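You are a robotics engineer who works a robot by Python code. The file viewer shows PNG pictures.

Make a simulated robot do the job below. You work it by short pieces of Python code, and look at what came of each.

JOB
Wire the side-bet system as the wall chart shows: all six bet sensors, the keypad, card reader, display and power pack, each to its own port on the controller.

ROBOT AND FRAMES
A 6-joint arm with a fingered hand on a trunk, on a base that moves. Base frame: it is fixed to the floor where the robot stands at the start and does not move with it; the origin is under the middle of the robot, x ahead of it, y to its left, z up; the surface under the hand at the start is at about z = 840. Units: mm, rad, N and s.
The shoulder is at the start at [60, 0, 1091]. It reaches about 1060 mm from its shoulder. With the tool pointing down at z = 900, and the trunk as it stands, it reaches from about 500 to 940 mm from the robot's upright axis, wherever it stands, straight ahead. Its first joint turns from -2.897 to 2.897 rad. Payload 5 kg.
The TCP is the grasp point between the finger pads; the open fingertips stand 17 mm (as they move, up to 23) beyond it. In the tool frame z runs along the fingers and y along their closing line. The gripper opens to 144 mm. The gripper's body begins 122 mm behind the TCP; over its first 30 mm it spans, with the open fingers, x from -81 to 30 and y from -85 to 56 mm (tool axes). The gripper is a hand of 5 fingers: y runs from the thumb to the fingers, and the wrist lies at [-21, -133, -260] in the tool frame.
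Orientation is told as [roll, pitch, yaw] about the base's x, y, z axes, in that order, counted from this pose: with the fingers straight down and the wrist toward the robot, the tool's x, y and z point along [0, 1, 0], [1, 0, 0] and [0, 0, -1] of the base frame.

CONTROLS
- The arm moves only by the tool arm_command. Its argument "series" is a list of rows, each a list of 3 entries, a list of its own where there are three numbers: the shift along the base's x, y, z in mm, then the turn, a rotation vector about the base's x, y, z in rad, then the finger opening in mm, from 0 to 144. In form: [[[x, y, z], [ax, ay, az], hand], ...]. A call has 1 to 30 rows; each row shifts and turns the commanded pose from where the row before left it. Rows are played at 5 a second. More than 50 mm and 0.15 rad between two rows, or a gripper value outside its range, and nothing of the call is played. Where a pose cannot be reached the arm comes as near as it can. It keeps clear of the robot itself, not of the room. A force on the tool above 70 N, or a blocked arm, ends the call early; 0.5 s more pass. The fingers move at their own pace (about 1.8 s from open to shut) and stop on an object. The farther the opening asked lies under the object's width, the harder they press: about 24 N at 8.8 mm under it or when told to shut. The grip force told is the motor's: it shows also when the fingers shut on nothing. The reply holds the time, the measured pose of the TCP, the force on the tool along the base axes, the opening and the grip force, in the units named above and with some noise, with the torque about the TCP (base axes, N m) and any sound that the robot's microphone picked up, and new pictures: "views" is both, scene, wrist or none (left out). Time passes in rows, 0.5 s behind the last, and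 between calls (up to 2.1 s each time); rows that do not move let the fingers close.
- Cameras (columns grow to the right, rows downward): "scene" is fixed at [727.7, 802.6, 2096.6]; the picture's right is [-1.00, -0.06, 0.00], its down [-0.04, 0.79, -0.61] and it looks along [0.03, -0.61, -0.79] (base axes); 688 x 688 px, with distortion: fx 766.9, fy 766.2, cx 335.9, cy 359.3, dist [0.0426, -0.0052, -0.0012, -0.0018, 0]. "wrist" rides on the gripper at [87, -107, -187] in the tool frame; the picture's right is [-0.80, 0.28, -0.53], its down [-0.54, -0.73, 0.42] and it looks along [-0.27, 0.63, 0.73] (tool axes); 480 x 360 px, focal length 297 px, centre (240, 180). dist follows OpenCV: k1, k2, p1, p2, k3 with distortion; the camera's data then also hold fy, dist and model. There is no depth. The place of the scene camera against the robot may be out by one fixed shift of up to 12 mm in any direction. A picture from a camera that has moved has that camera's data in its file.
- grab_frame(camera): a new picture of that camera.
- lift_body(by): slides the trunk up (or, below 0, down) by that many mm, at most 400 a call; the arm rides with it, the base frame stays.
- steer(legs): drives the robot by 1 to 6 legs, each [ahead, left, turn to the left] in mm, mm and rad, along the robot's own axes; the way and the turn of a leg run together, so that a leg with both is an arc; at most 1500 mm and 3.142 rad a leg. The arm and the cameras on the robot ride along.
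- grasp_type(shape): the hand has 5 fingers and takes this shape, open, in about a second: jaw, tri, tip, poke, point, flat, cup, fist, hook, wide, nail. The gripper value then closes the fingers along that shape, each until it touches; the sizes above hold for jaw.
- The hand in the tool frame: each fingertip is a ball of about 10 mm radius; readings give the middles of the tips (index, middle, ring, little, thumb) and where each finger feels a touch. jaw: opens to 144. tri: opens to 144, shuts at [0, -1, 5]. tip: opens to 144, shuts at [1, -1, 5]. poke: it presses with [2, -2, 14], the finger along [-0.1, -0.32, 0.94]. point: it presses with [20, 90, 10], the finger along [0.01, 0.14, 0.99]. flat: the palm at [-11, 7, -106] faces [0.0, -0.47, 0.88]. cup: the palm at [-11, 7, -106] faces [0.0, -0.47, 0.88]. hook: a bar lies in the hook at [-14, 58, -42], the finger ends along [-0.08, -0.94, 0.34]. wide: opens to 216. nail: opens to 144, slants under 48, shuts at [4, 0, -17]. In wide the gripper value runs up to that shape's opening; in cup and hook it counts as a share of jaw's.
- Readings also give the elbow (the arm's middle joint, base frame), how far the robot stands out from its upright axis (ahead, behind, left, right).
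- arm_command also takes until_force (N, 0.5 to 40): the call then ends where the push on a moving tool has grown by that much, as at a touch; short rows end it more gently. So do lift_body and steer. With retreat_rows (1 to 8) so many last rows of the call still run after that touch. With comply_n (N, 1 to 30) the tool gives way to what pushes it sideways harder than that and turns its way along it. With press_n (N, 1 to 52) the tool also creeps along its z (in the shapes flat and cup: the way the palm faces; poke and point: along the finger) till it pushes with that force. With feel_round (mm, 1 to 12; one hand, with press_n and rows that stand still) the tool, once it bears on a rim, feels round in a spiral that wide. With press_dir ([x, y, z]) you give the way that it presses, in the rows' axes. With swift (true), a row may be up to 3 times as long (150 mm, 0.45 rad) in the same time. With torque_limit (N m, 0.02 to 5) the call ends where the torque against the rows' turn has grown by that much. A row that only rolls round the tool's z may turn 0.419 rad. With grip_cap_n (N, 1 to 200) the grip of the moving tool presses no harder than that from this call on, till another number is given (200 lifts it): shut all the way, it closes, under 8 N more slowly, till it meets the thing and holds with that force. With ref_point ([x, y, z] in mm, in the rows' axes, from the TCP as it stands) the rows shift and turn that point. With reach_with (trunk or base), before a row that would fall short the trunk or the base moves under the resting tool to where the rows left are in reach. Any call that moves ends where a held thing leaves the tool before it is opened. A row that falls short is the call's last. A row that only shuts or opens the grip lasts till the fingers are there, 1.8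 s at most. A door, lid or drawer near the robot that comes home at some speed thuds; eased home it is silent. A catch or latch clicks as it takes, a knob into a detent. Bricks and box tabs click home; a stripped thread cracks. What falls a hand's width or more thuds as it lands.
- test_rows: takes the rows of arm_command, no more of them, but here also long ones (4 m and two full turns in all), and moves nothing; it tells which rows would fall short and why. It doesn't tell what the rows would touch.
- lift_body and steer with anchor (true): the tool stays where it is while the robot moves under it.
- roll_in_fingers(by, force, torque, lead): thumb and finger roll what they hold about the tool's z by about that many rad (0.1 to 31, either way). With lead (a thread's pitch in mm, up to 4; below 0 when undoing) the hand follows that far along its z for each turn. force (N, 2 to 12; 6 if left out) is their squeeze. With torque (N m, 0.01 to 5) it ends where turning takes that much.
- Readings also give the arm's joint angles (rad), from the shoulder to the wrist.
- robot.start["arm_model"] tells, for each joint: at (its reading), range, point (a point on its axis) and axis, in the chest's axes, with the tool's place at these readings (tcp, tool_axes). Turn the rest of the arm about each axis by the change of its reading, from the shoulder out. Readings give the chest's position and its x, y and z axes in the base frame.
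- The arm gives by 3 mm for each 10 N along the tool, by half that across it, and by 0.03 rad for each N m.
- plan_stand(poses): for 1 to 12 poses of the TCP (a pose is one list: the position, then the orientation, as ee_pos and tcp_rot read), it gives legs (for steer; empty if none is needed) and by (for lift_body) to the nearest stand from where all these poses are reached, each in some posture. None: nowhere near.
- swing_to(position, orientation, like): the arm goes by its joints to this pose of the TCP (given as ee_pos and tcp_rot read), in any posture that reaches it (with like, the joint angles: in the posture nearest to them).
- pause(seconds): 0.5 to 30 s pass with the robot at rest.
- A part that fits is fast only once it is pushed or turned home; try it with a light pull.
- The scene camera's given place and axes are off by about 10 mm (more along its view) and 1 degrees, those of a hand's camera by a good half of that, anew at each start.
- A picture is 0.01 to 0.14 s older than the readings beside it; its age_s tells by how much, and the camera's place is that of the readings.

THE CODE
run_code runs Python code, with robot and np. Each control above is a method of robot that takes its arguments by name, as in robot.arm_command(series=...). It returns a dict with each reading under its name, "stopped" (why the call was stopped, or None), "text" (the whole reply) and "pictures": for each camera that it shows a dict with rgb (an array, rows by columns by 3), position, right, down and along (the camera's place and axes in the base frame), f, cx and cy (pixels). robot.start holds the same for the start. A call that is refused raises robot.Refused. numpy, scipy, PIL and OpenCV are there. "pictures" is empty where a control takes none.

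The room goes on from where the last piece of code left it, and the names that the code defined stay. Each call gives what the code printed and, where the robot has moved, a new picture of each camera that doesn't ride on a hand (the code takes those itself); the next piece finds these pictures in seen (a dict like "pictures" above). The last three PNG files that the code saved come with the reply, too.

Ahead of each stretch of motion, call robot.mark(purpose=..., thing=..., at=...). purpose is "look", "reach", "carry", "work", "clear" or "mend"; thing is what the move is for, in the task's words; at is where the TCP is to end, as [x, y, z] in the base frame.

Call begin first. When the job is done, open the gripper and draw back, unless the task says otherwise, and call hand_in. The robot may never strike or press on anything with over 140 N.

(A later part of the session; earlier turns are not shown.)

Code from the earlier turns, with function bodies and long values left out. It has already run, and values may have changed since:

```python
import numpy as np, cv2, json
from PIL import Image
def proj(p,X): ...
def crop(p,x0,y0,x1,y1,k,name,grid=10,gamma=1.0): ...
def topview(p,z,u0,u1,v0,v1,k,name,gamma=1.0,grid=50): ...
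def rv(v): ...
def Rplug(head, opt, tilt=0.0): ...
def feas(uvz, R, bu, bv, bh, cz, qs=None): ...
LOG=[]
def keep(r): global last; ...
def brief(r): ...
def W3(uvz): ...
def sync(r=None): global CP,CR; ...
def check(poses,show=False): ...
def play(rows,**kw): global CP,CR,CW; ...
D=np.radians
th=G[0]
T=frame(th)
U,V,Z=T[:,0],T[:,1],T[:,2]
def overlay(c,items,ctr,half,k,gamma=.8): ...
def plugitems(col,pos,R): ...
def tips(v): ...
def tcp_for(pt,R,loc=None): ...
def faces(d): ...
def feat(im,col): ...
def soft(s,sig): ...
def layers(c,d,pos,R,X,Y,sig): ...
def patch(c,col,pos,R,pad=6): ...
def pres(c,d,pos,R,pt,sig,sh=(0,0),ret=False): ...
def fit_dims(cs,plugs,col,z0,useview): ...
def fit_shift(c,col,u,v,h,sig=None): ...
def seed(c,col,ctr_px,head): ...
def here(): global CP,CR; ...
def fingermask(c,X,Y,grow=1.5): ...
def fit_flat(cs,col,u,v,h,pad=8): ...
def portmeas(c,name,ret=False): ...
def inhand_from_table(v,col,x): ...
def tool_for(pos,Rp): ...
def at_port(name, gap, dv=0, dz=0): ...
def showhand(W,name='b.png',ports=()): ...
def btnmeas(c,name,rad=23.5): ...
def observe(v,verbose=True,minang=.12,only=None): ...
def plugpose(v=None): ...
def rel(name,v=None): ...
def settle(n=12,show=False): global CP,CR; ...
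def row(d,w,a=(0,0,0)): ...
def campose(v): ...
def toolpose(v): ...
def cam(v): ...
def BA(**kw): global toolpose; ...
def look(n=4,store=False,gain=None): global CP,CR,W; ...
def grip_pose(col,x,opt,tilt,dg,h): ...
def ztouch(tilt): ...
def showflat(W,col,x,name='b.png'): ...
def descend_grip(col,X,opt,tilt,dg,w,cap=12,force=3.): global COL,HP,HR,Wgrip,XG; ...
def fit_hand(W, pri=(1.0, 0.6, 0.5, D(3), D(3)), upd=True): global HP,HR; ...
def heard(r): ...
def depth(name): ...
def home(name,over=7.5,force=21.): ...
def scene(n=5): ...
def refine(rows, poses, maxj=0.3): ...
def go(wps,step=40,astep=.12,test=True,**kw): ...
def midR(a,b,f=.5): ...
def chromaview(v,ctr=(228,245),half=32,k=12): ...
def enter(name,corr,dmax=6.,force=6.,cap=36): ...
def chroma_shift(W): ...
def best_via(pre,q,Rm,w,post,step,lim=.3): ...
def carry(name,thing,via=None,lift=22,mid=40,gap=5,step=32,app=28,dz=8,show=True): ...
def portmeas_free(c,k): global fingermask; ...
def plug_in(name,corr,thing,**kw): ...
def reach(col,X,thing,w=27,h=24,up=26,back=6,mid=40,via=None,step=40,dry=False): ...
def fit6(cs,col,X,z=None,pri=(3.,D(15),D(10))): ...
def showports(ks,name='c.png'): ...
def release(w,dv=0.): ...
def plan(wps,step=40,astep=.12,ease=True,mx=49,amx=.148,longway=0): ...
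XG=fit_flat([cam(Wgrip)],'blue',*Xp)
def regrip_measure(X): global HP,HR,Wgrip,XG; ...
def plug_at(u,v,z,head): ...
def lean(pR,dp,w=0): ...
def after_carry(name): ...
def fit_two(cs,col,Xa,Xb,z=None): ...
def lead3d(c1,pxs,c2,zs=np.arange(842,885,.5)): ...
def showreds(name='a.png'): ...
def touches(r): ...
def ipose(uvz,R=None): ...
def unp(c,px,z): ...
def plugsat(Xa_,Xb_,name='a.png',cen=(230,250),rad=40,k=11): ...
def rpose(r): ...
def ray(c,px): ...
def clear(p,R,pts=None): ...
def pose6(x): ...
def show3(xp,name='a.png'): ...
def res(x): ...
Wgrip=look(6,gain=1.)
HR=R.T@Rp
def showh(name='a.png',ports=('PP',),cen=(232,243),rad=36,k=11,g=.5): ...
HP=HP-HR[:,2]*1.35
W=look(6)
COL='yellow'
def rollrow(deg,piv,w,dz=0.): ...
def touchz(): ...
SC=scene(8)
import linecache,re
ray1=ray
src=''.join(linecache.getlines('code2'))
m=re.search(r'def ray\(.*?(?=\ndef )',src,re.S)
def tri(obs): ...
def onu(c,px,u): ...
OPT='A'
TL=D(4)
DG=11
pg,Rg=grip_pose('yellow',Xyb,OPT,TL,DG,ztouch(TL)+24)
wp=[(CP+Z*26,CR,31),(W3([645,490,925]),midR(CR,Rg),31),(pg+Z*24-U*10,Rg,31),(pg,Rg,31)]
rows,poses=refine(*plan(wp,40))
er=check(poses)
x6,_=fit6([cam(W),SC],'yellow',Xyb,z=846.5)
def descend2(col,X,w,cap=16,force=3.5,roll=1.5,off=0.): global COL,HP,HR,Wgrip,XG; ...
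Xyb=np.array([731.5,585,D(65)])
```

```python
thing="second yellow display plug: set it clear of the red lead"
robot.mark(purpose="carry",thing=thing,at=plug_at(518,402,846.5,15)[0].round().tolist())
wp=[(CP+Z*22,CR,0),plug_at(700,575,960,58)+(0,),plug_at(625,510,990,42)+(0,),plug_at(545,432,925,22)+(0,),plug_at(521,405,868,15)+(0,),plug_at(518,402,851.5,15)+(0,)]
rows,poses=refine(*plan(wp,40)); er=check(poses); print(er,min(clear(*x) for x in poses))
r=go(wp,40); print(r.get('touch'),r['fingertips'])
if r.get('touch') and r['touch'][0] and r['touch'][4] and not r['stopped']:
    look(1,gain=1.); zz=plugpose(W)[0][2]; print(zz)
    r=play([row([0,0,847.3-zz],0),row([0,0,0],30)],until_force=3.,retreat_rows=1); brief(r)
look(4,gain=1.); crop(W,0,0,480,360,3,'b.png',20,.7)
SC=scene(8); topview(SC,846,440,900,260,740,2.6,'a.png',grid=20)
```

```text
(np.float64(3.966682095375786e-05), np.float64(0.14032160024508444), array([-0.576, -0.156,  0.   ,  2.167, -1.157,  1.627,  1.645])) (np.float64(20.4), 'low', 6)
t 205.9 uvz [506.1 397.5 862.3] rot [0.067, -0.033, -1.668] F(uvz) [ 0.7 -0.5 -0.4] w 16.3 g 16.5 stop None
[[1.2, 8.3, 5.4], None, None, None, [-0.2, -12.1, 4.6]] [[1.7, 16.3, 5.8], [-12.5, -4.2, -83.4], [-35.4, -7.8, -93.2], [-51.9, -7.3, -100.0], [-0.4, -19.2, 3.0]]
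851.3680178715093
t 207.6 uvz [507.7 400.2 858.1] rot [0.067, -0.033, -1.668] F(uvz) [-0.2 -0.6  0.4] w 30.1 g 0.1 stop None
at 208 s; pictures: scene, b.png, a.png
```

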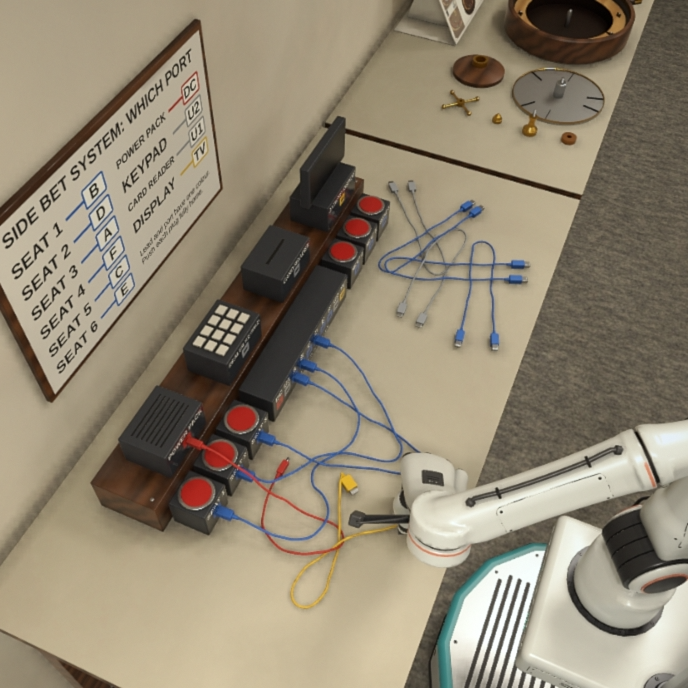

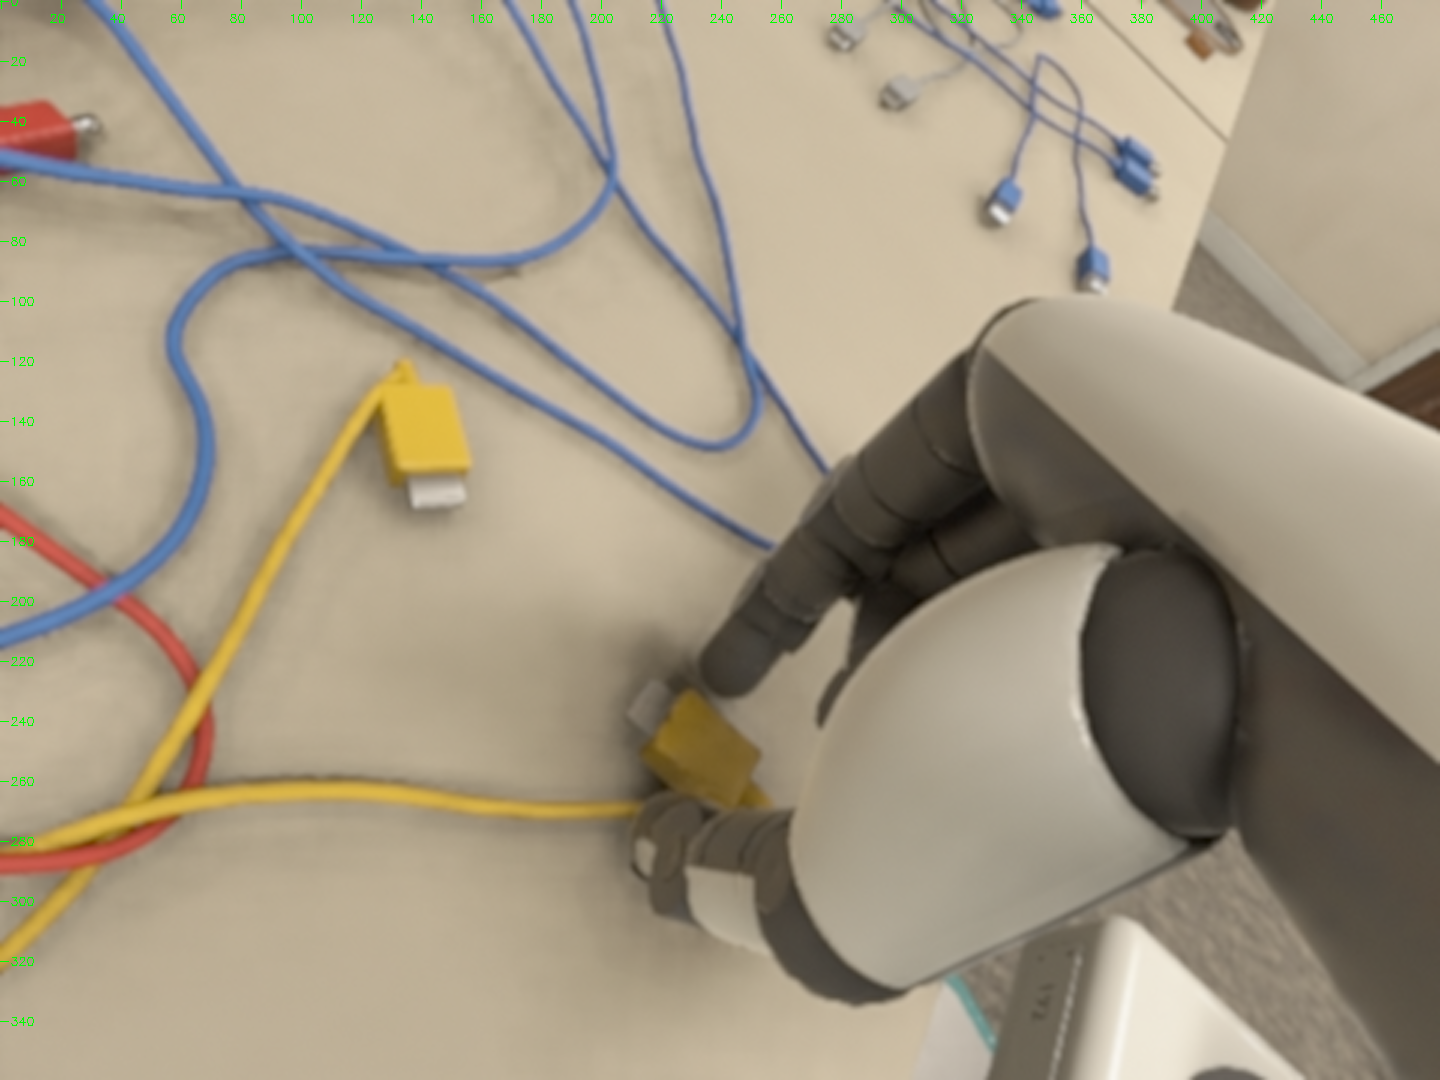

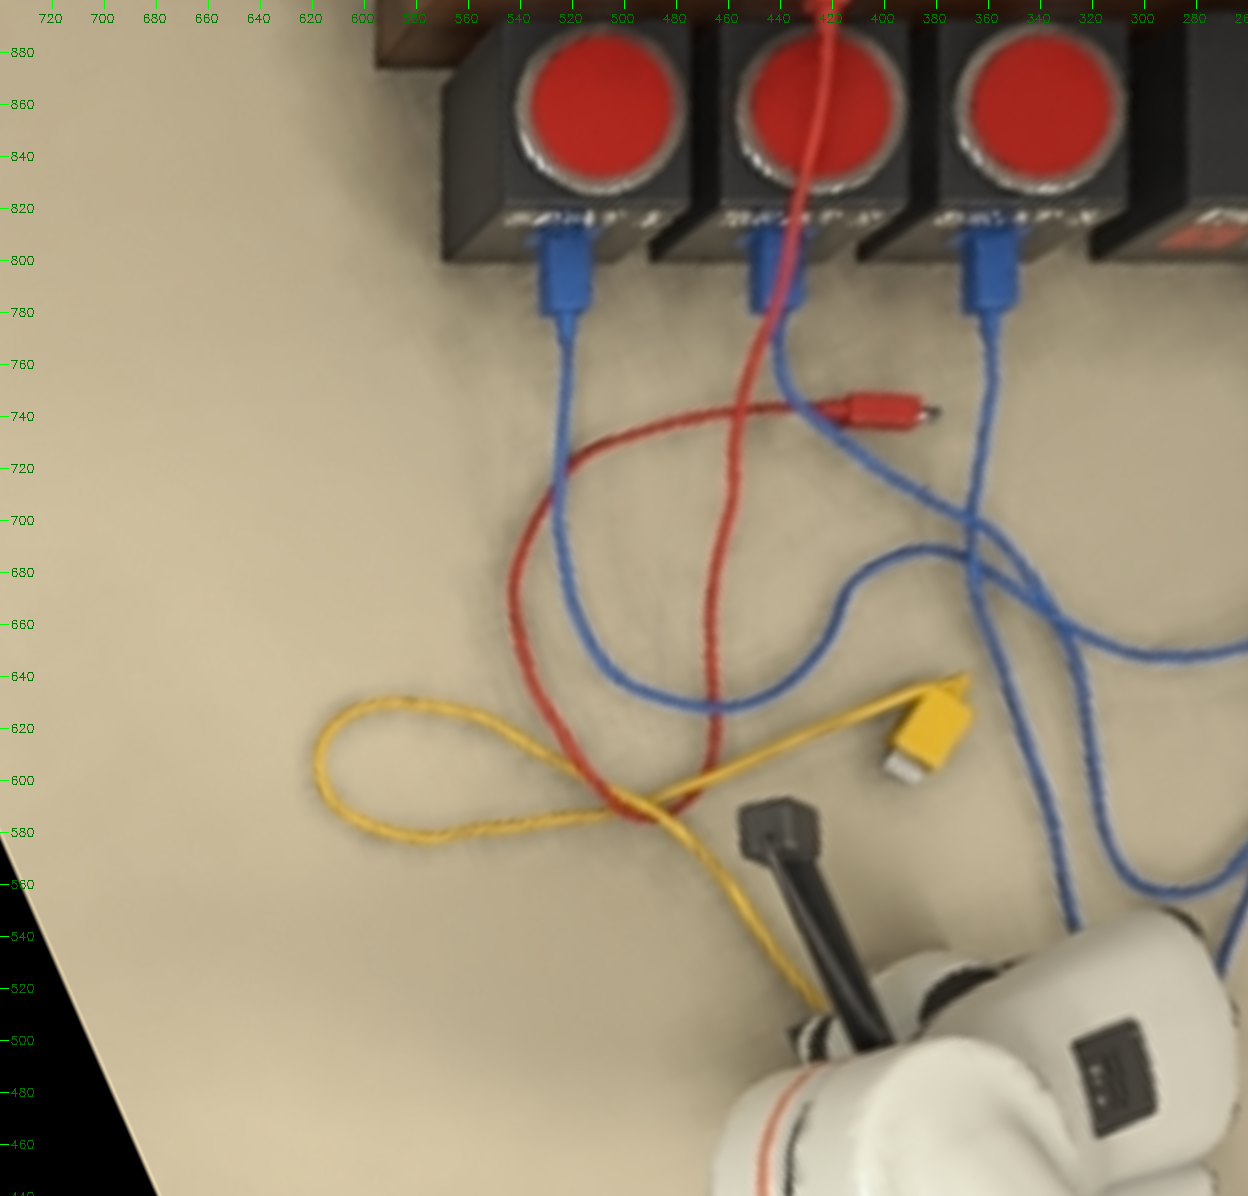

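```python
for i,r in enumerate(LOG):
    t=r.get('touch')
    if t and (t[1] or t[2]): print(i,t,r['gripper_width'],(np.array(r['ee_pos'])@T).round(1))
Xa=fit_flat([SC],'red',742,390,D(-91)); print('red a',Xa[:2].round(1),np.degrees(Xa[2]).round(1))
OPT='B'; TL=D(5); DG=18; ROLL=4
def gpose(X,dg,h,roll=None):
    R=Rplug(X[2],OPT,TL)@rv([-D(ROLL if roll is None else roll),0,0])
    return tcp_for(W3([X[0]-dg*np.cos(X[2]),X[1]-dg*np.sin(X[2]),ztouch(TL)+h]),R),R
pg,Rg=gpose(Xa,5,24)
robot.mark(purpose="reach",thing="red power plug (for DC)",at=gpose(Xa,DG,0)[0].round().tolist())
wp=[(CP+Z*26,CR,30),(W3([620,398,925]),midR(CR,Rg),22),(pg+Z*20-U*14,Rg,17),(pg,Rg,17)]
rows,poses=refine(*plan(wp,40)); er=check(poses); print(er,min(clear(*x) for x in poses),clear(*gpose(Xa,DG,0)))
r=go(wp,40); look(5,store=True); print('err',((toolpose(W)[0]-CP)@T).round(1),(tips(W)@T).round(1),r.get('touch'))
X2=fit_flat([cam(W)],'red',*Xa); print(X2[:2],np.degrees(X2[2])); showflat(W,'red',Xa); crop(W,0,0,480,360,3,'a.png',20,.7)
```

```text
57 [None, [-15.9, 53.0, -39.3], None, None, None] 9.1 [741.9 402.7 869.7]
red a [740.6 389.3] -93.6
(np.float64(9.343852905009316e-05), np.float64(0.1612124057535761), array([-0.179,  0.123,  0.   ,  1.824, -0.598,  0.634,  0.343])) (np.float64(6.3), 'low', 0) (np.float64(-3.1), 'low', 0)
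t 211.3 uvz [741.4 395.2 880.9] rot [-0.086, -0.067, -0.415] F(uvz) [-0.4  0.5  0.1] w 16.9 g 0.1 stop None
err [-0.3  0.4 -0.4] [[759.9 393.7 876.8]
 [722.2 395.3 876. ]] None
[739.808 389.685] -93.03536322790114
at 211 s; pictures: scene, b.png, a.png
```

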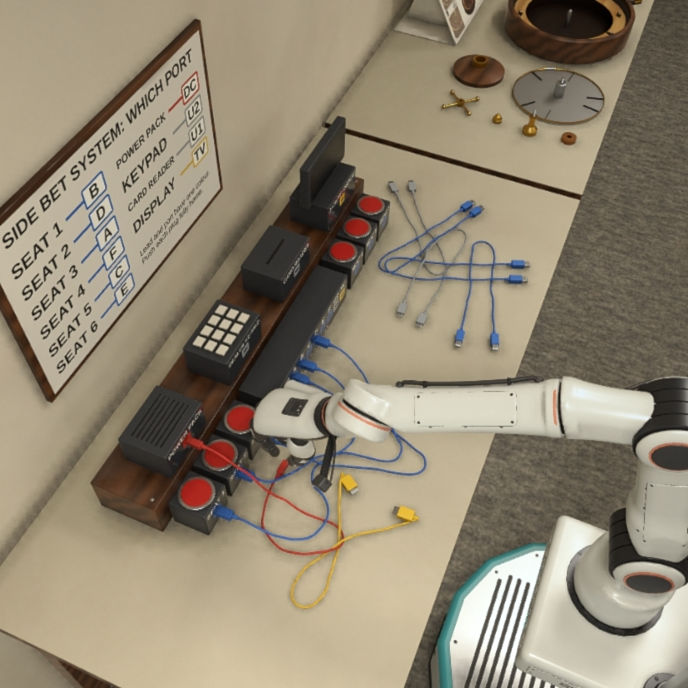

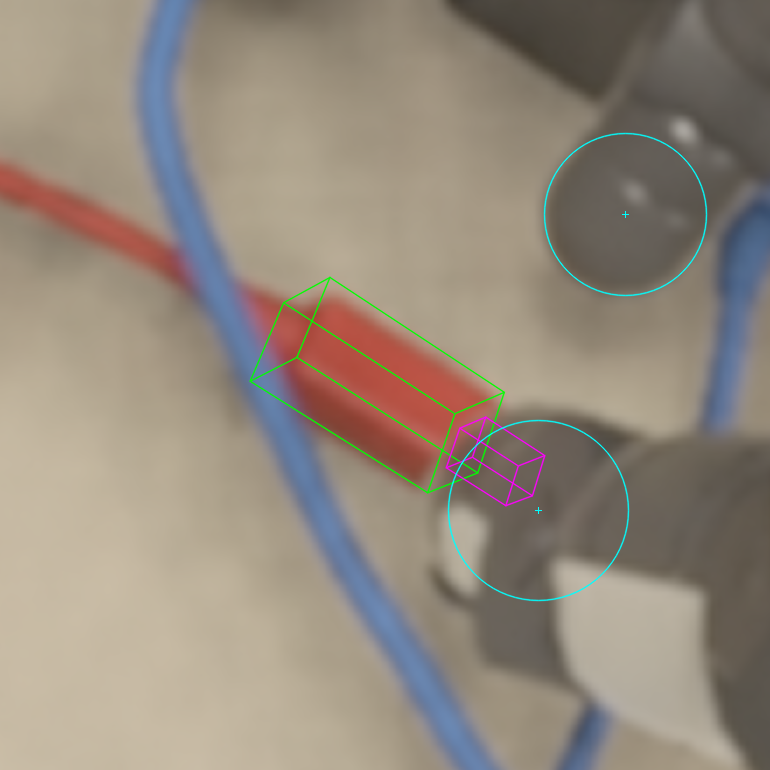

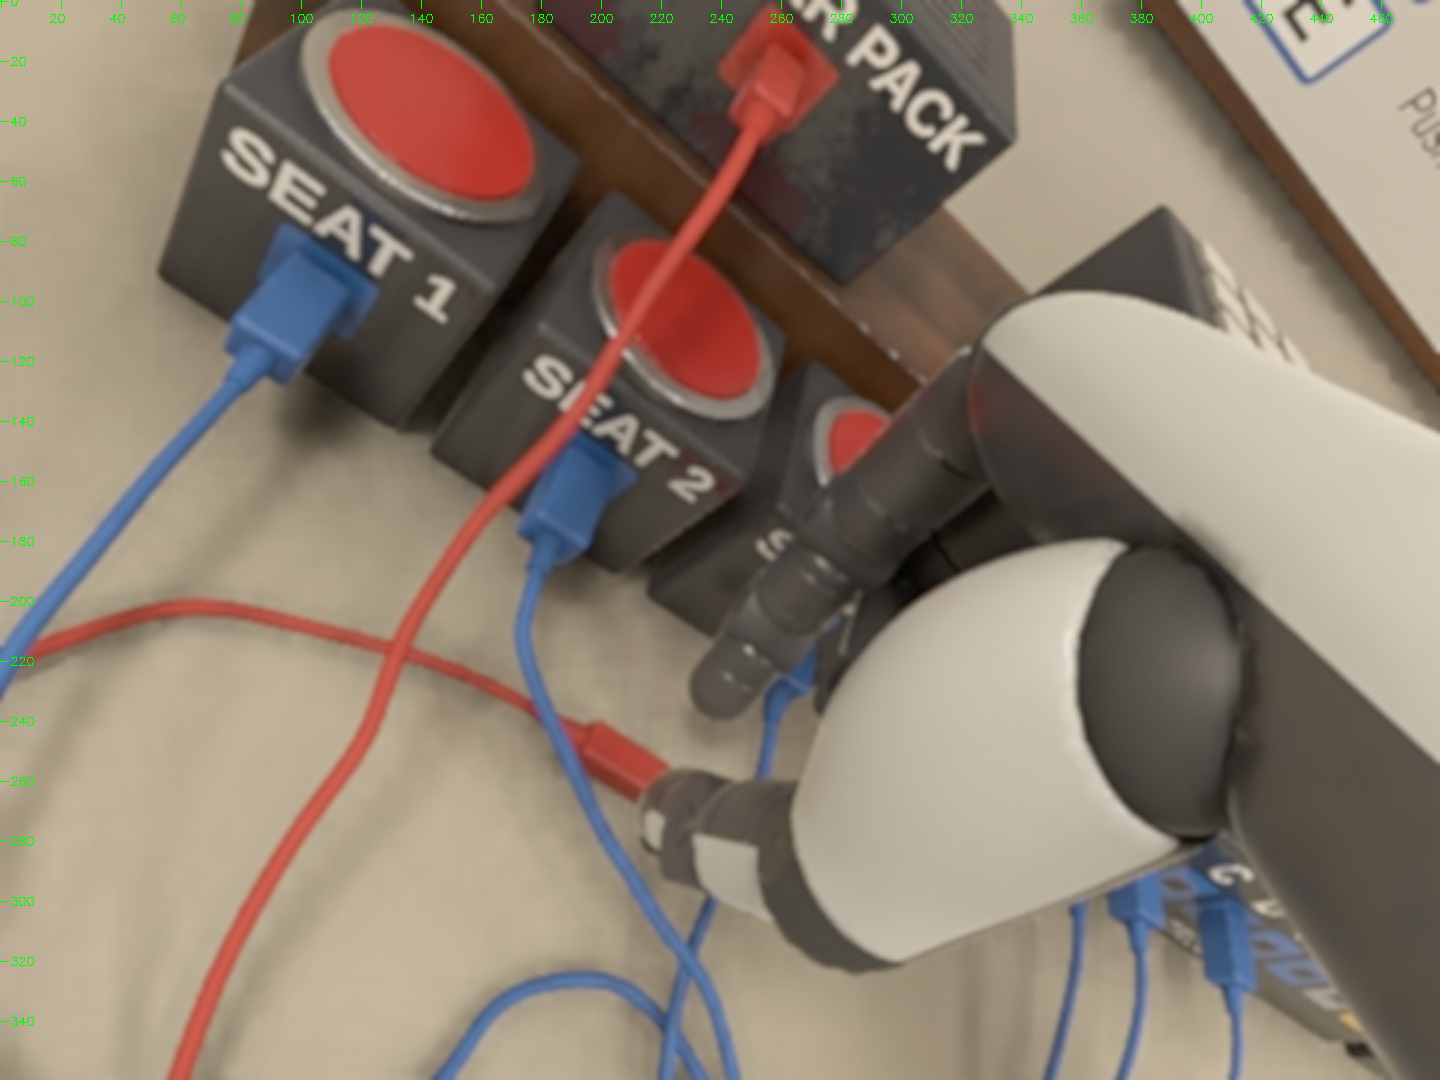

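```python
Xa=np.array([740.1,389.5,D(-93.3)]); look(1,gain=.7)
p0,Rg=gpose(Xa,5,10); p1,_=gpose(Xa,7,4); p2,_=gpose(Xa,DG,3)
rows,_=plan([(p0,Rg,17),(p1,Rg,17),(p2,Rg,17)],step=9,astep=.08,ease=False)
rows+=[row([0,0,-2.5],17)]*3+[row([0,0,0],0)]
r=play(rows,until_force=4.,retreat_rows=1,grip_cap_n=14); brief(r); print(r.get('touch'),r['fingertips'])
COL='red'; regrip_measure(Xa); print('tips',(tips(W)@T).round(1).tolist(),'touch',touchz())
```

```text
t 215.0 uvz [742.9 407.7 861.3] rot [-0.089, -0.07, -0.406] F(uvz) [-0.9 -0.5  2.2] w 4.4 g 4.7 stop None
[[1.3, 5.6, 8.8], None, None, None, [1.4, -6.0, 7.9]] [[1.7, 13.5, 6.2], [-12.4, -4.6, -74.7], [-34.7, -10.4, -85.9], [-51.1, -10.0, -95.2], [0.4, -13.2, 3.9]]
plug [729.298 386.025] -114.9 pinch z 856.2 HP [-20.582 -12.909  15.422] yaw in hand -21.4
tips [[756.3, 407.7, 855.7], [729.5, 408.0, 856.3]] touch [array([748.6, 407.5, 852.6]), array([737. , 408.2, 852.7])]
at 215 s; pictures: scene, b.png
```

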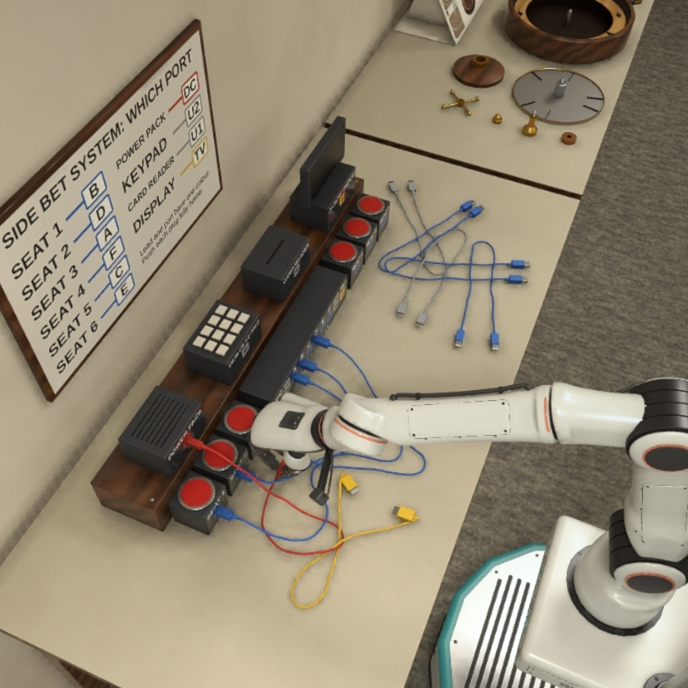

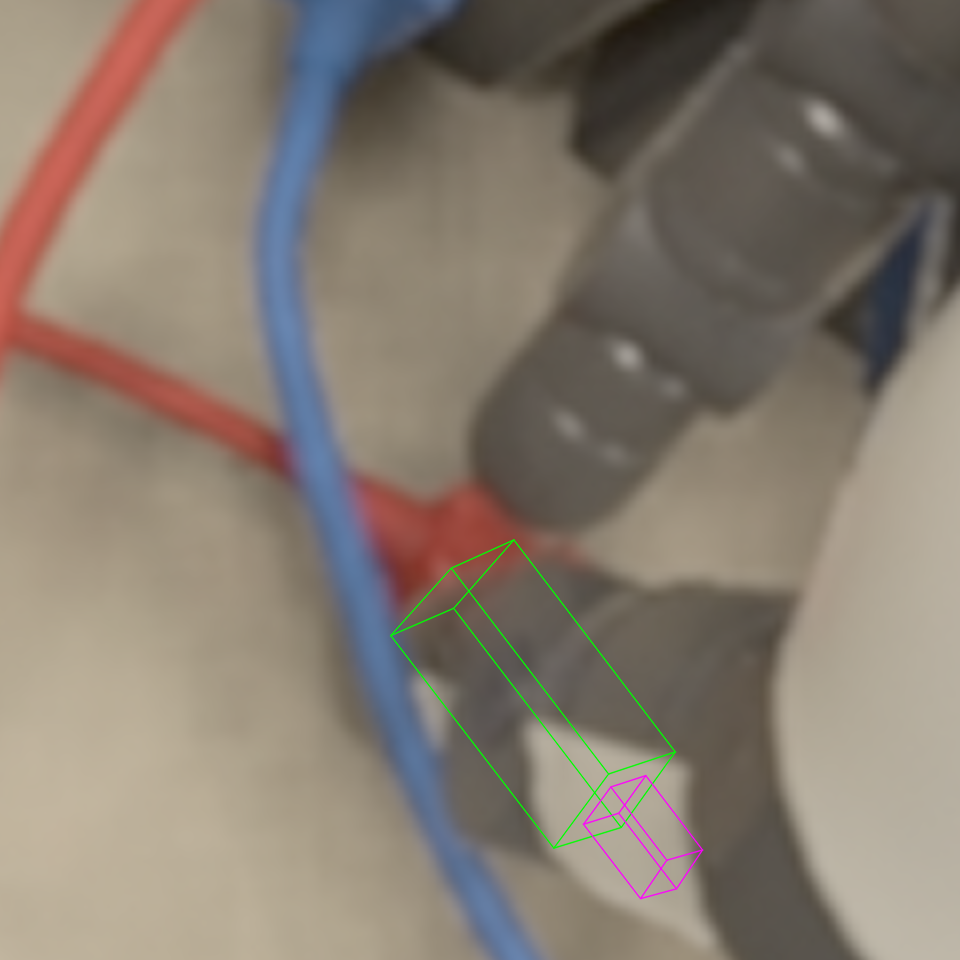

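```python
print(last['text']); print((CP@T).round(1)); print([np.round(np.array(x[0])@T,1).tolist() for x in rows]); print(ztouch(TL))
print(LOG[-2]['text'][:400])
```

```text
time: 215.0
ee_pos: [838.3, 123.9, 861.3]
tcp_rot: [-0.089, -0.07, -0.406]
wrist_force: [-1.0, -0.2, 2.2]
mean force: [0.0, -0.14, 0.75]
torque: [0.01, -0.03, 0.0]
gripper_width: 4.4
grip_force: 4.7
shape: tip
fingertips: [[1.7, 13.5, 6.2], [-12.4, -4.6, -74.7], [-34.7, -10.4, -85.9], [-51.1, -10.0, -95.2], [0.4, -13.2, 3.9]]
touch: [[1.3, 5.6, 8.8], -, -, -, [1.4, -6.0, 7.9]]
joint angles: [-0.204, 0.143, 0.0, 1.85, -0.641, 0.593, 0.426]
elbow: [312.2, 242.8, 1247.7]
joints allow a turn about the tool's z of: [2.269, 0.0]
a touch in row 7; it went on from row 8
trunk travel left (down, up): [-310.0, 280.0]
robot x, y, heading: [164.1, 277.9, -0.358]
stands out: [733.0, 319.0, 319.0, 319.0]
chest position: [168.6, 279.1, 900.9]
chest axes: [[0.9368, -0.3498, -0.0009], [0.3498, 0.9368, -0.0006], [0.001, 0.0003, 1.0]]
[742.4 407.2 861.1]
[[-0.3, -0.1, -7.9], [-0.0, 0.2, -7.9], [0.2, 3.9, -4.5], [0.5, 8.9, -0.5], [0.0, 0.0, -2.5], [0.0, 0.0, -2.5], [0.0, 0.0, -2.5], [0.0, 0.0, 0.0]]
853.1758263909525
time: 211.3
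ee_pos: [832.6, 112.7, 880.9]
tcp_rot: [-0.086, -0.067, -0.415]
wrist_force: [-0.2, 0.6, 0.1]
torque: [-0.02, -0.01, 0.02]
gripper_width: 16.9
grip_force: 0.1
shape: tip
fingertips: [[0.5, 18.3, 6.0], [-12.0, -4.8, -66.3], [-35.4, -10.5, -79.0], [-51.6, -11.7, -87.9], [-0.3, -19.4, 4.4]]
joint angles: [-0.182, 0.119, 0.0, 1.826, -0.6, 0.637, 0.347]
elbow: [302.7, 246.1, 1249.9]
joints
at 215 s; pictures: none, as the robot has not moved
```

```python
robot.mark(purpose="mend",thing="red power plug: pinch it lower",at=(CP-Z*4).round().tolist())
r=play([row([0,0,0],15),row([0,0,-2.3],15),row([0,0,-2.],15),row([0,0,0],15),row([0,0,0],0)],grip_cap_n=14); brief(r); print(r.get('touch'),r['fingertips'])
W=Wgrip=look(5); print('tips',(tips(W)@T).round(1).tolist(),'touch',touchz(),'cmd-meas',((CP-toolpose(W)[0])@T).round(1))
mid=tips(W).mean(0)@T
XG=np.array([mid[0]-1.0-.6,389.6,D(-93.3)]); HP,HR=inhand_from_table(W,'red',XG); print(HP); showh(ports=(),cen=(228,250),rad=36)
```

```text
t 217.7 uvz [741.5 408.2 860.4] rot [-0.087, -0.07, -0.406] F(uvz) [-1.6  0.5  7.3] w 1.3 g 13.8 stop None
[[1.6, 3.4, 8.1], None, None, None, [-0.2, -8.8, 8.7]] [[1.5, 9.9, 5.8], [-12.4, -4.6, -74.7], [-34.9, -9.2, -86.9], [-51.1, -10.0, -95.2], [-1.0, -15.7, 4.5]]
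tips [[751.9, 408.3, 855.2], [726.1, 407.2, 855.0]] touch [array([745.5, 408.5, 852.4]), array([733.3, 407.2, 851.2])] cmd-meas [ 0.8 -0.5 -3.6]
[-17.145  -4.155  14.983]
at 218 s; pictures: scene, a.png
```

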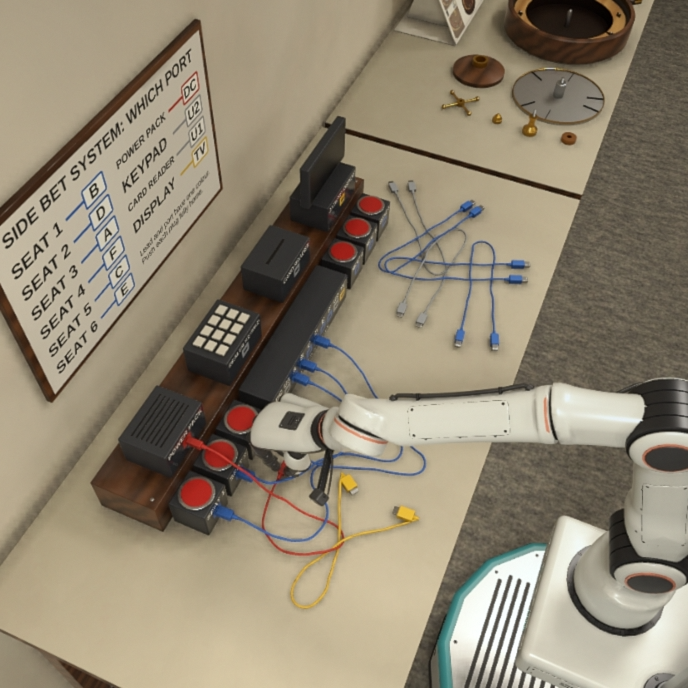

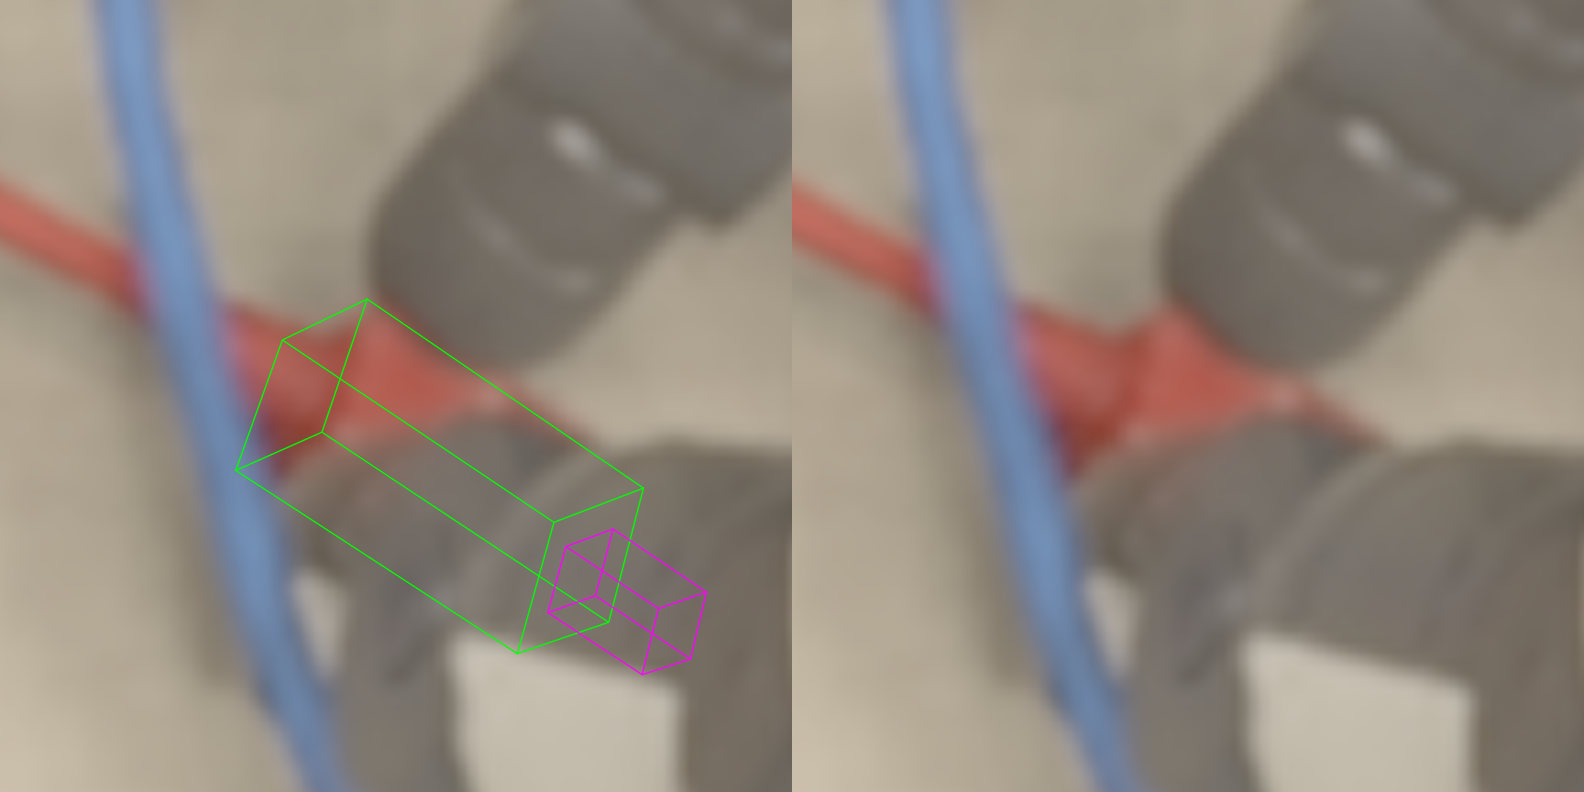

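```python
r=play([row([0,0,0],14),row([0,0,-1.],14)],grip_cap_n=7); brief(r); print(r.get('touch'),r['fingertips'])
W=look(2); print('tips',(tips(W)@T).round(1).tolist(),'touch',touchz())
r=play([row([0,0,0],0)],grip_cap_n=7); brief(r); print(r.get('touch'),r['fingertips'])
W=Wgrip=look(5); print('tips',(tips(W)@T).round(1).tolist(),'touch',touchz(),'cmd-meas',((CP-toolpose(W)[0])@T).round(1))
mid=tips(W).mean(0)@T
XG=np.array([mid[0]-1.0,389.6,D(-93.3)]); HP,HR=inhand_from_table(W,'red',XG); print(HP); showh(ports=(),cen=(228,250),rad=36)
```

```text
t 219.6 uvz [741.2 407.7 859.6] rot [-0.085, -0.067, -0.405] F(uvz) [-0.9  0.4  8.1] w 13.7 g 0.0 stop None
[None, None, None, None, [5.2, -23.2, 18.3]] [[1.3, 17.7, 6.0], [-12.2, -5.6, -66.2], [-37.0, -9.9, -78.7], [-50.7, -12.2, -87.6], [0.1, -18.5, 4.2]]
tips [[759.3, 407.2, 854.9], [723.0, 407.9, 854.4]] touch [array([719.5, 412. , 839.7])]
t 220.7 uvz [741.4 407.7 859.9] rot [-0.084, -0.068, -0.406] F(uvz) [-2.1  1.   8.7] w 3.1 g 7.2 stop None
[[1.4, 5.0, 7.5], None, None, None, [1.9, -11.5, 10.8]] [[1.4, 11.5, 5.4], [-12.0, -5.4, -74.3], [-35.6, -10.7, -84.6], [-50.2, -11.0, -94.4], [0.0, -16.1, 4.9]]
tips [[753.2, 407.8, 854.7], [725.6, 407.8, 853.4]] touch [array([746.8, 407.9, 852.1]), array([730.6, 409. , 847.7])] cmd-meas [ 1.1 -0.2 -3.6]
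[-16.87   -2.869  13.974]
at 221 s; pictures: scene, a.png
```

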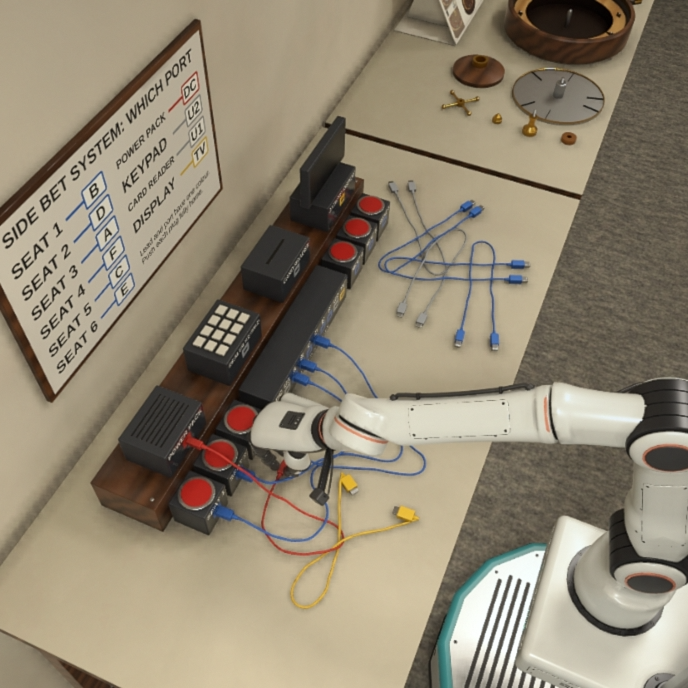

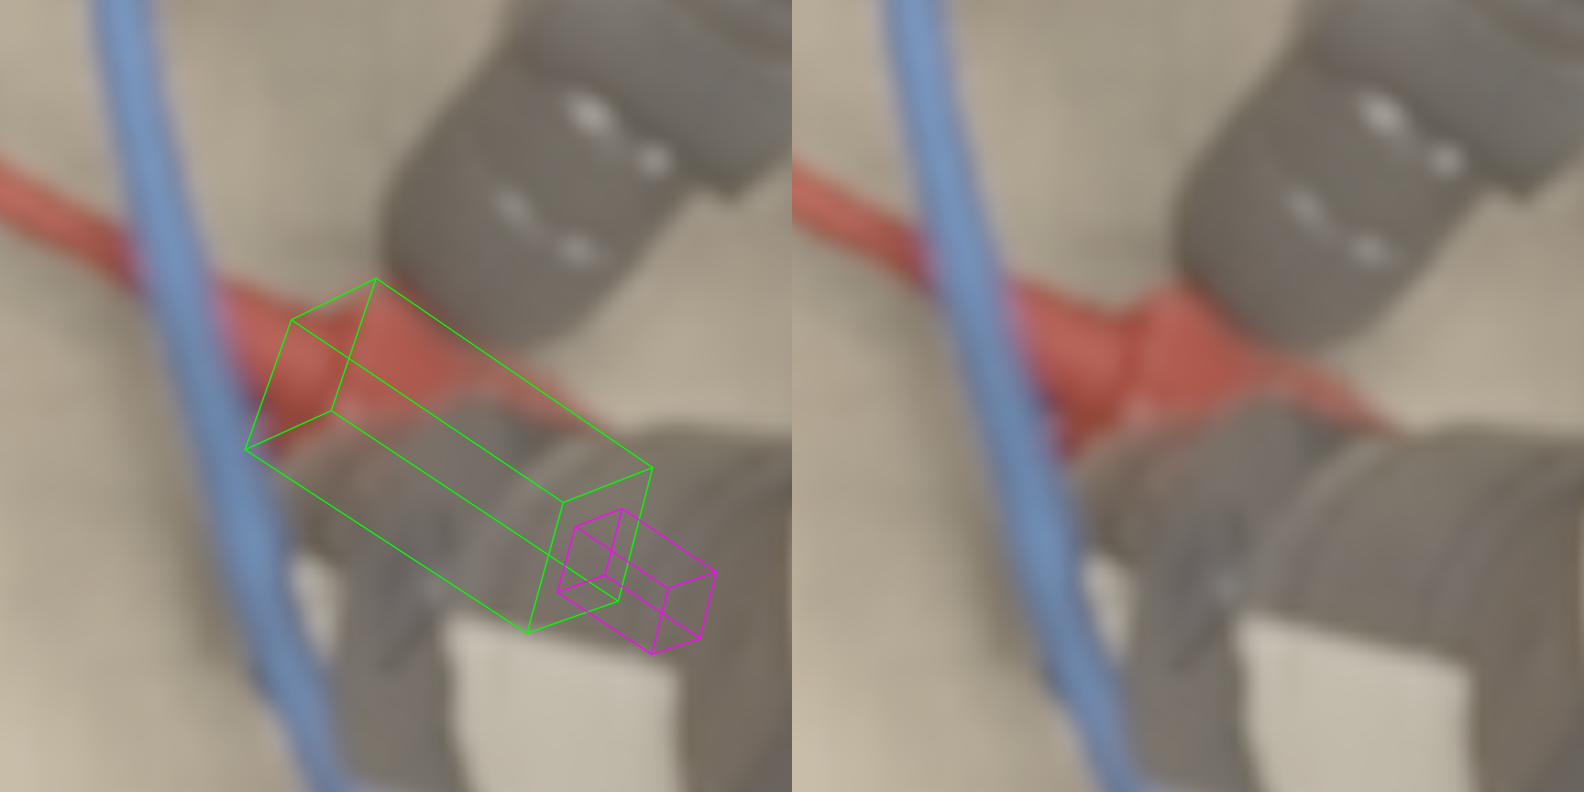

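```python
thing="red power plug to port DC"; sync(last) if False else None
look(1,gain=1.)
pe,Re=at_port('DC',5); pm,Rm=at_port('DC',26,dz=7)
wp=[(CP+Z*30-U*1.5,CR,0),plug_at(737,368,892,-78)+(0,),plug_at(745,318,893,-36)+(0,),(pm,Rm,0),(pe,Re,0)]
rows,poses=refine(*plan(wp,36,.135)); er=check(poses); print(len(rows),er,[clear(*x)[0] for x in poses],clear(*at_port('DC',-10)))
robot.mark(purpose="carry",thing=thing,at=at_port('DC',-9)[0].round().tolist())
r=go(wp,36,.135); print(r.get('touch'),r['fingertips'])
look(5,store=True); print('err',((toolpose(W)[0]-CP)@T).round(1)); e=rel('DC',W); observe(W); print(chroma_shift(W))
showh(ports=('DC',),cen=(230,250)); crop(W,0,0,480,360,3,'b.png',20,.7)
```

```text
19 (np.float64(6.896669838914696e-05), np.float64(0.2978023091408481), array([ 0.264,  0.705,  0.   ,  0.979,  0.071,  1.949, -2.537])) [np.float64(2.4), np.float64(17.9), np.float64(25.2), np.float64(26.8), np.float64(28.5), np.float64(29.2), np.float64(30.3), np.float64(31.6), np.float64(33.1), np.float64(34.7), np.float64(36.0), np.float64(36.9), np.float64(37.9), np.float64(38.6), np.float64(37.6), np.float64(36.1), np.float64(33.3), np.float64(26.6), np.float64(16.6)] (np.float64(7.3), 'low', 14)
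t 223.2 uvz [728.9 356.9 902.4] rot [-0.091, -0.073, 0.24] F(uvz) [ 0.7 -1.  -0.4] w 0.8 g 7.2 stop stopped in row 10: the held thing left the tool; the commanded pose is now the measured one
None [[2.8, 8.4, 4.6], [-12.4, -2.3, -82.5], [-36.0, -7.3, -92.8], [-52.8, -8.1, -101.0], [-0.5, -9.6, 4.4]]
err [ 0.4 -0.8 -0.1]
tip-port uvz [-56.6   39.75  16.3 ] roll,pitch,yaw [  0.08  -0.56 -56.32]
b2 [ 0.5 -1.4 26.3] 0.06 | b1 [ 0.3 -1.4 25.8] 0.04
[array([-0.5,  0.2]), None]
at 223 s; pictures: scene, a.png, b.png
```

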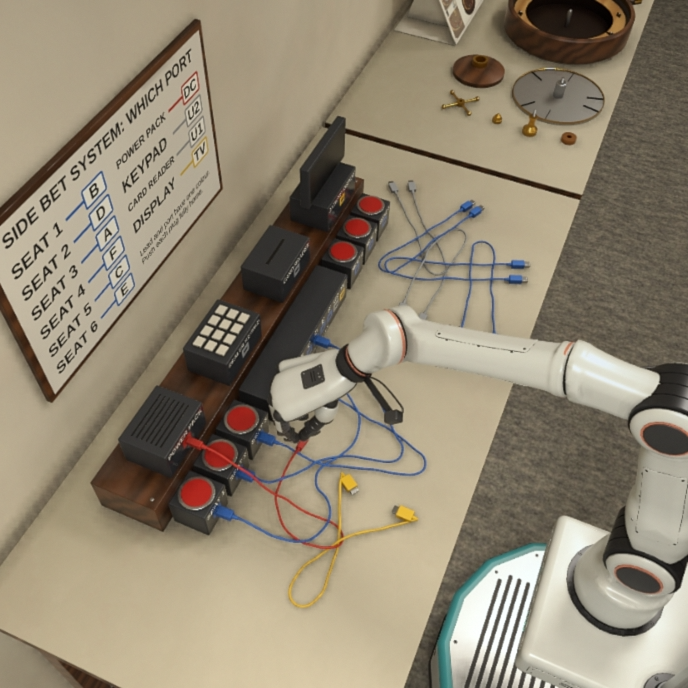

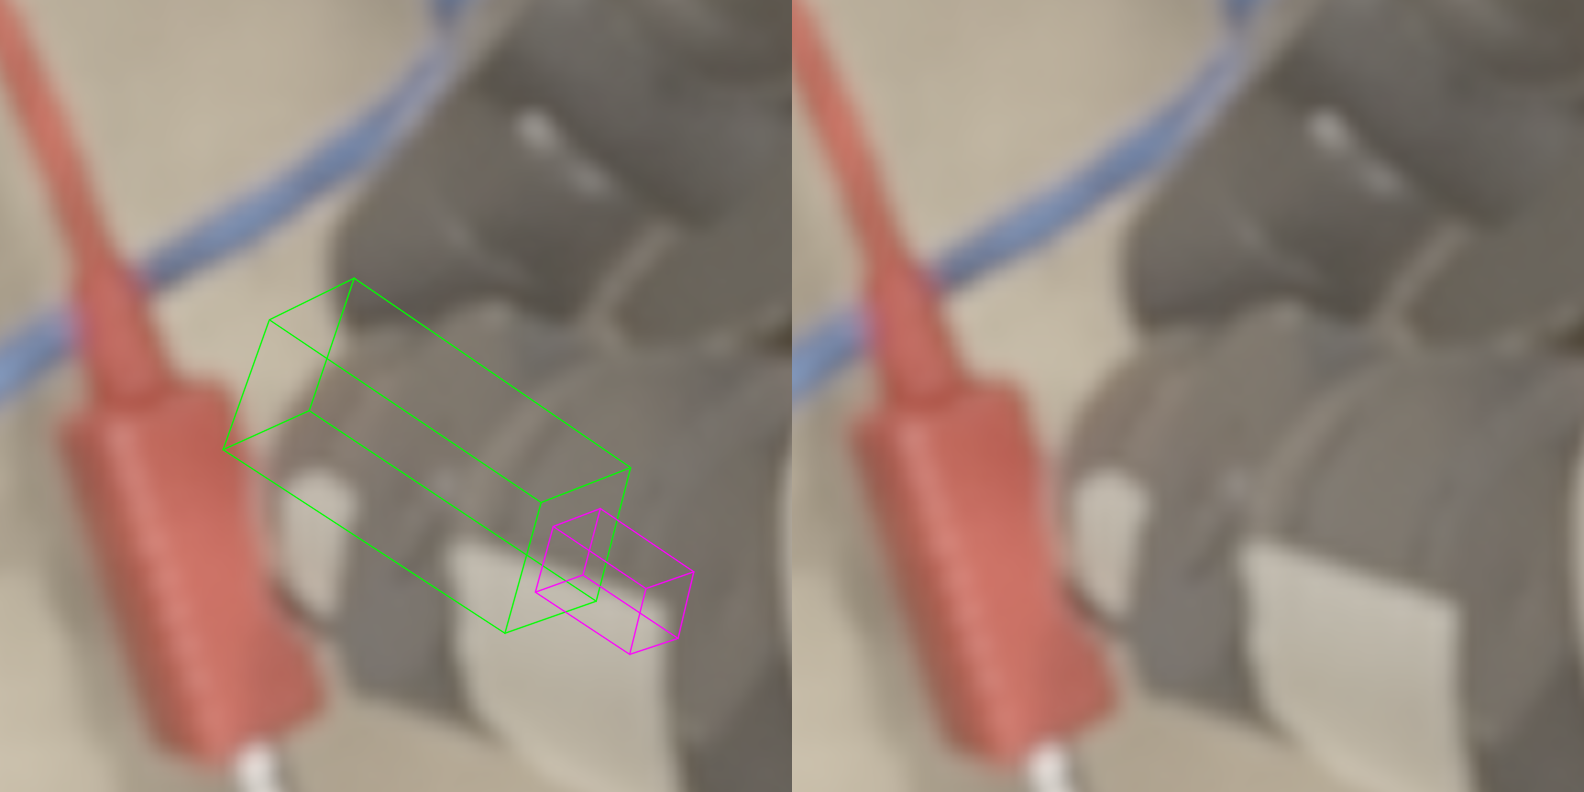

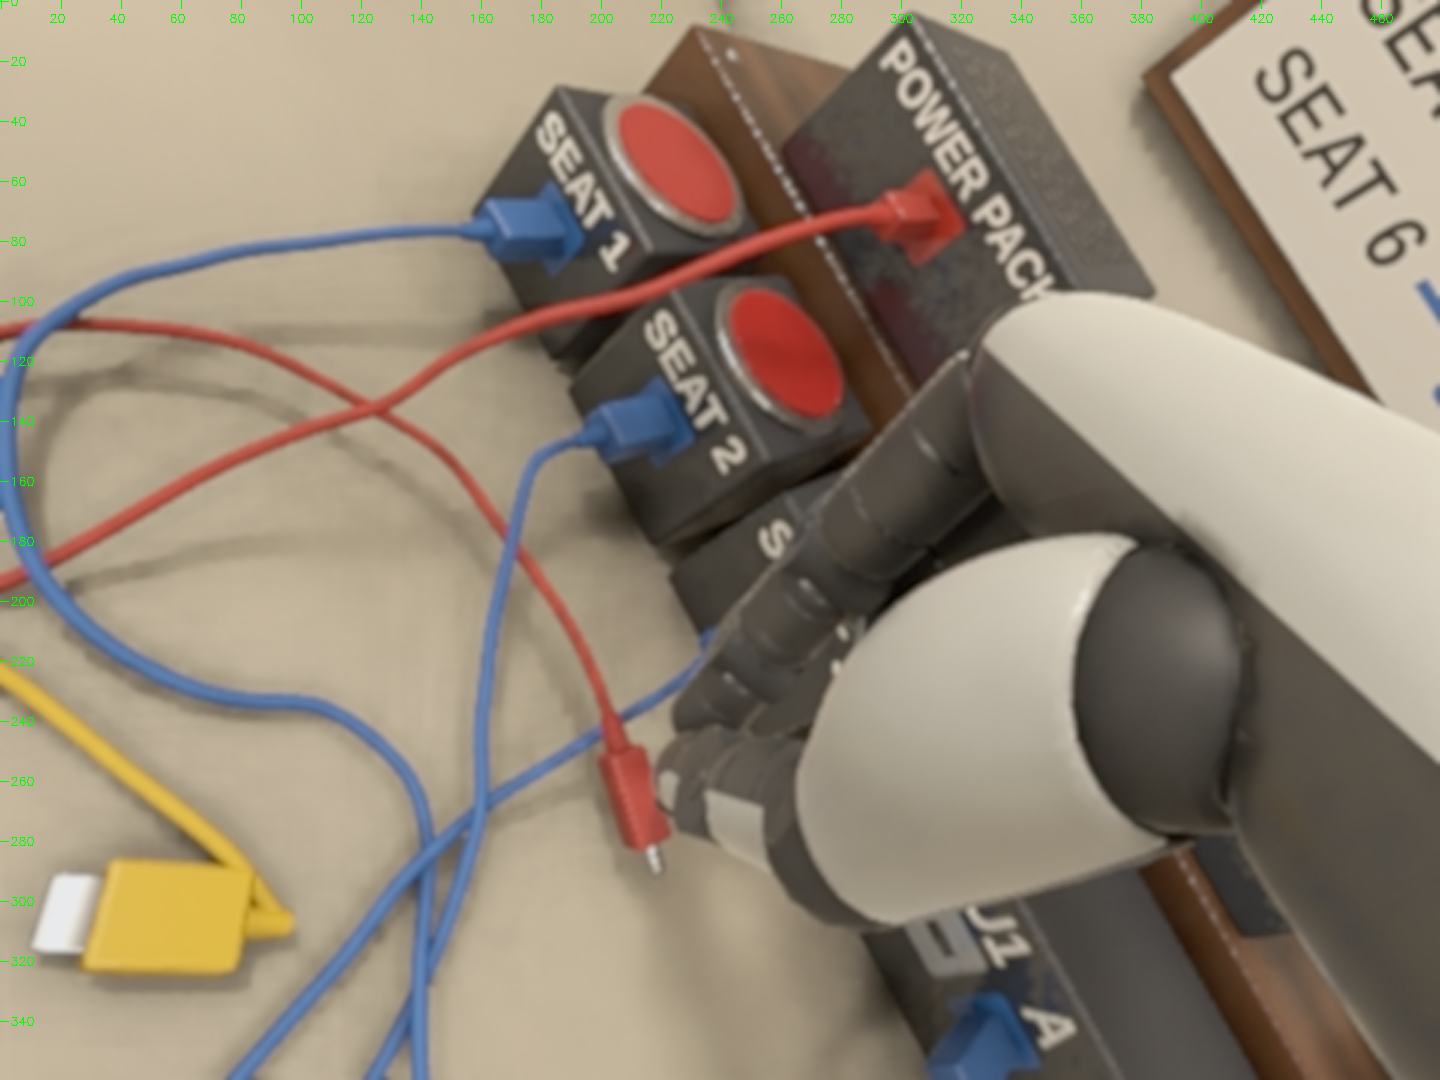

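```python
W=look(6,store=True); SC=scene(8)
crop(W,170,215,260,305,9,'a.png',10,.7); crop(SC,280,420,330,470,16,'b.png',10,.8)
x6,(P6,R6)=fit6([cam(W),SC],'red',np.array([725,335,D(-88)]),z=868,pri=(15.,D(30),D(25)))
ims=[]
for cc,rad,k in((cam(W),36,9),(SC,18,18)):
    q=proj(cc,(P6-R6[:,0]*13)[None])[0]; ims.append(overlay(cc,plugitems('red',P6,R6),(int(q[0]),int(q[1])),rad,k,.7))
Image.fromarray(np.hstack(ims)).save('c.png')
```

```text
6dof u,v [726.2 339.4] z 859.3 head,pitch,roll [-91.3  16.4  19.3]
at 223 s; pictures: a.png, b.png, c.png
```

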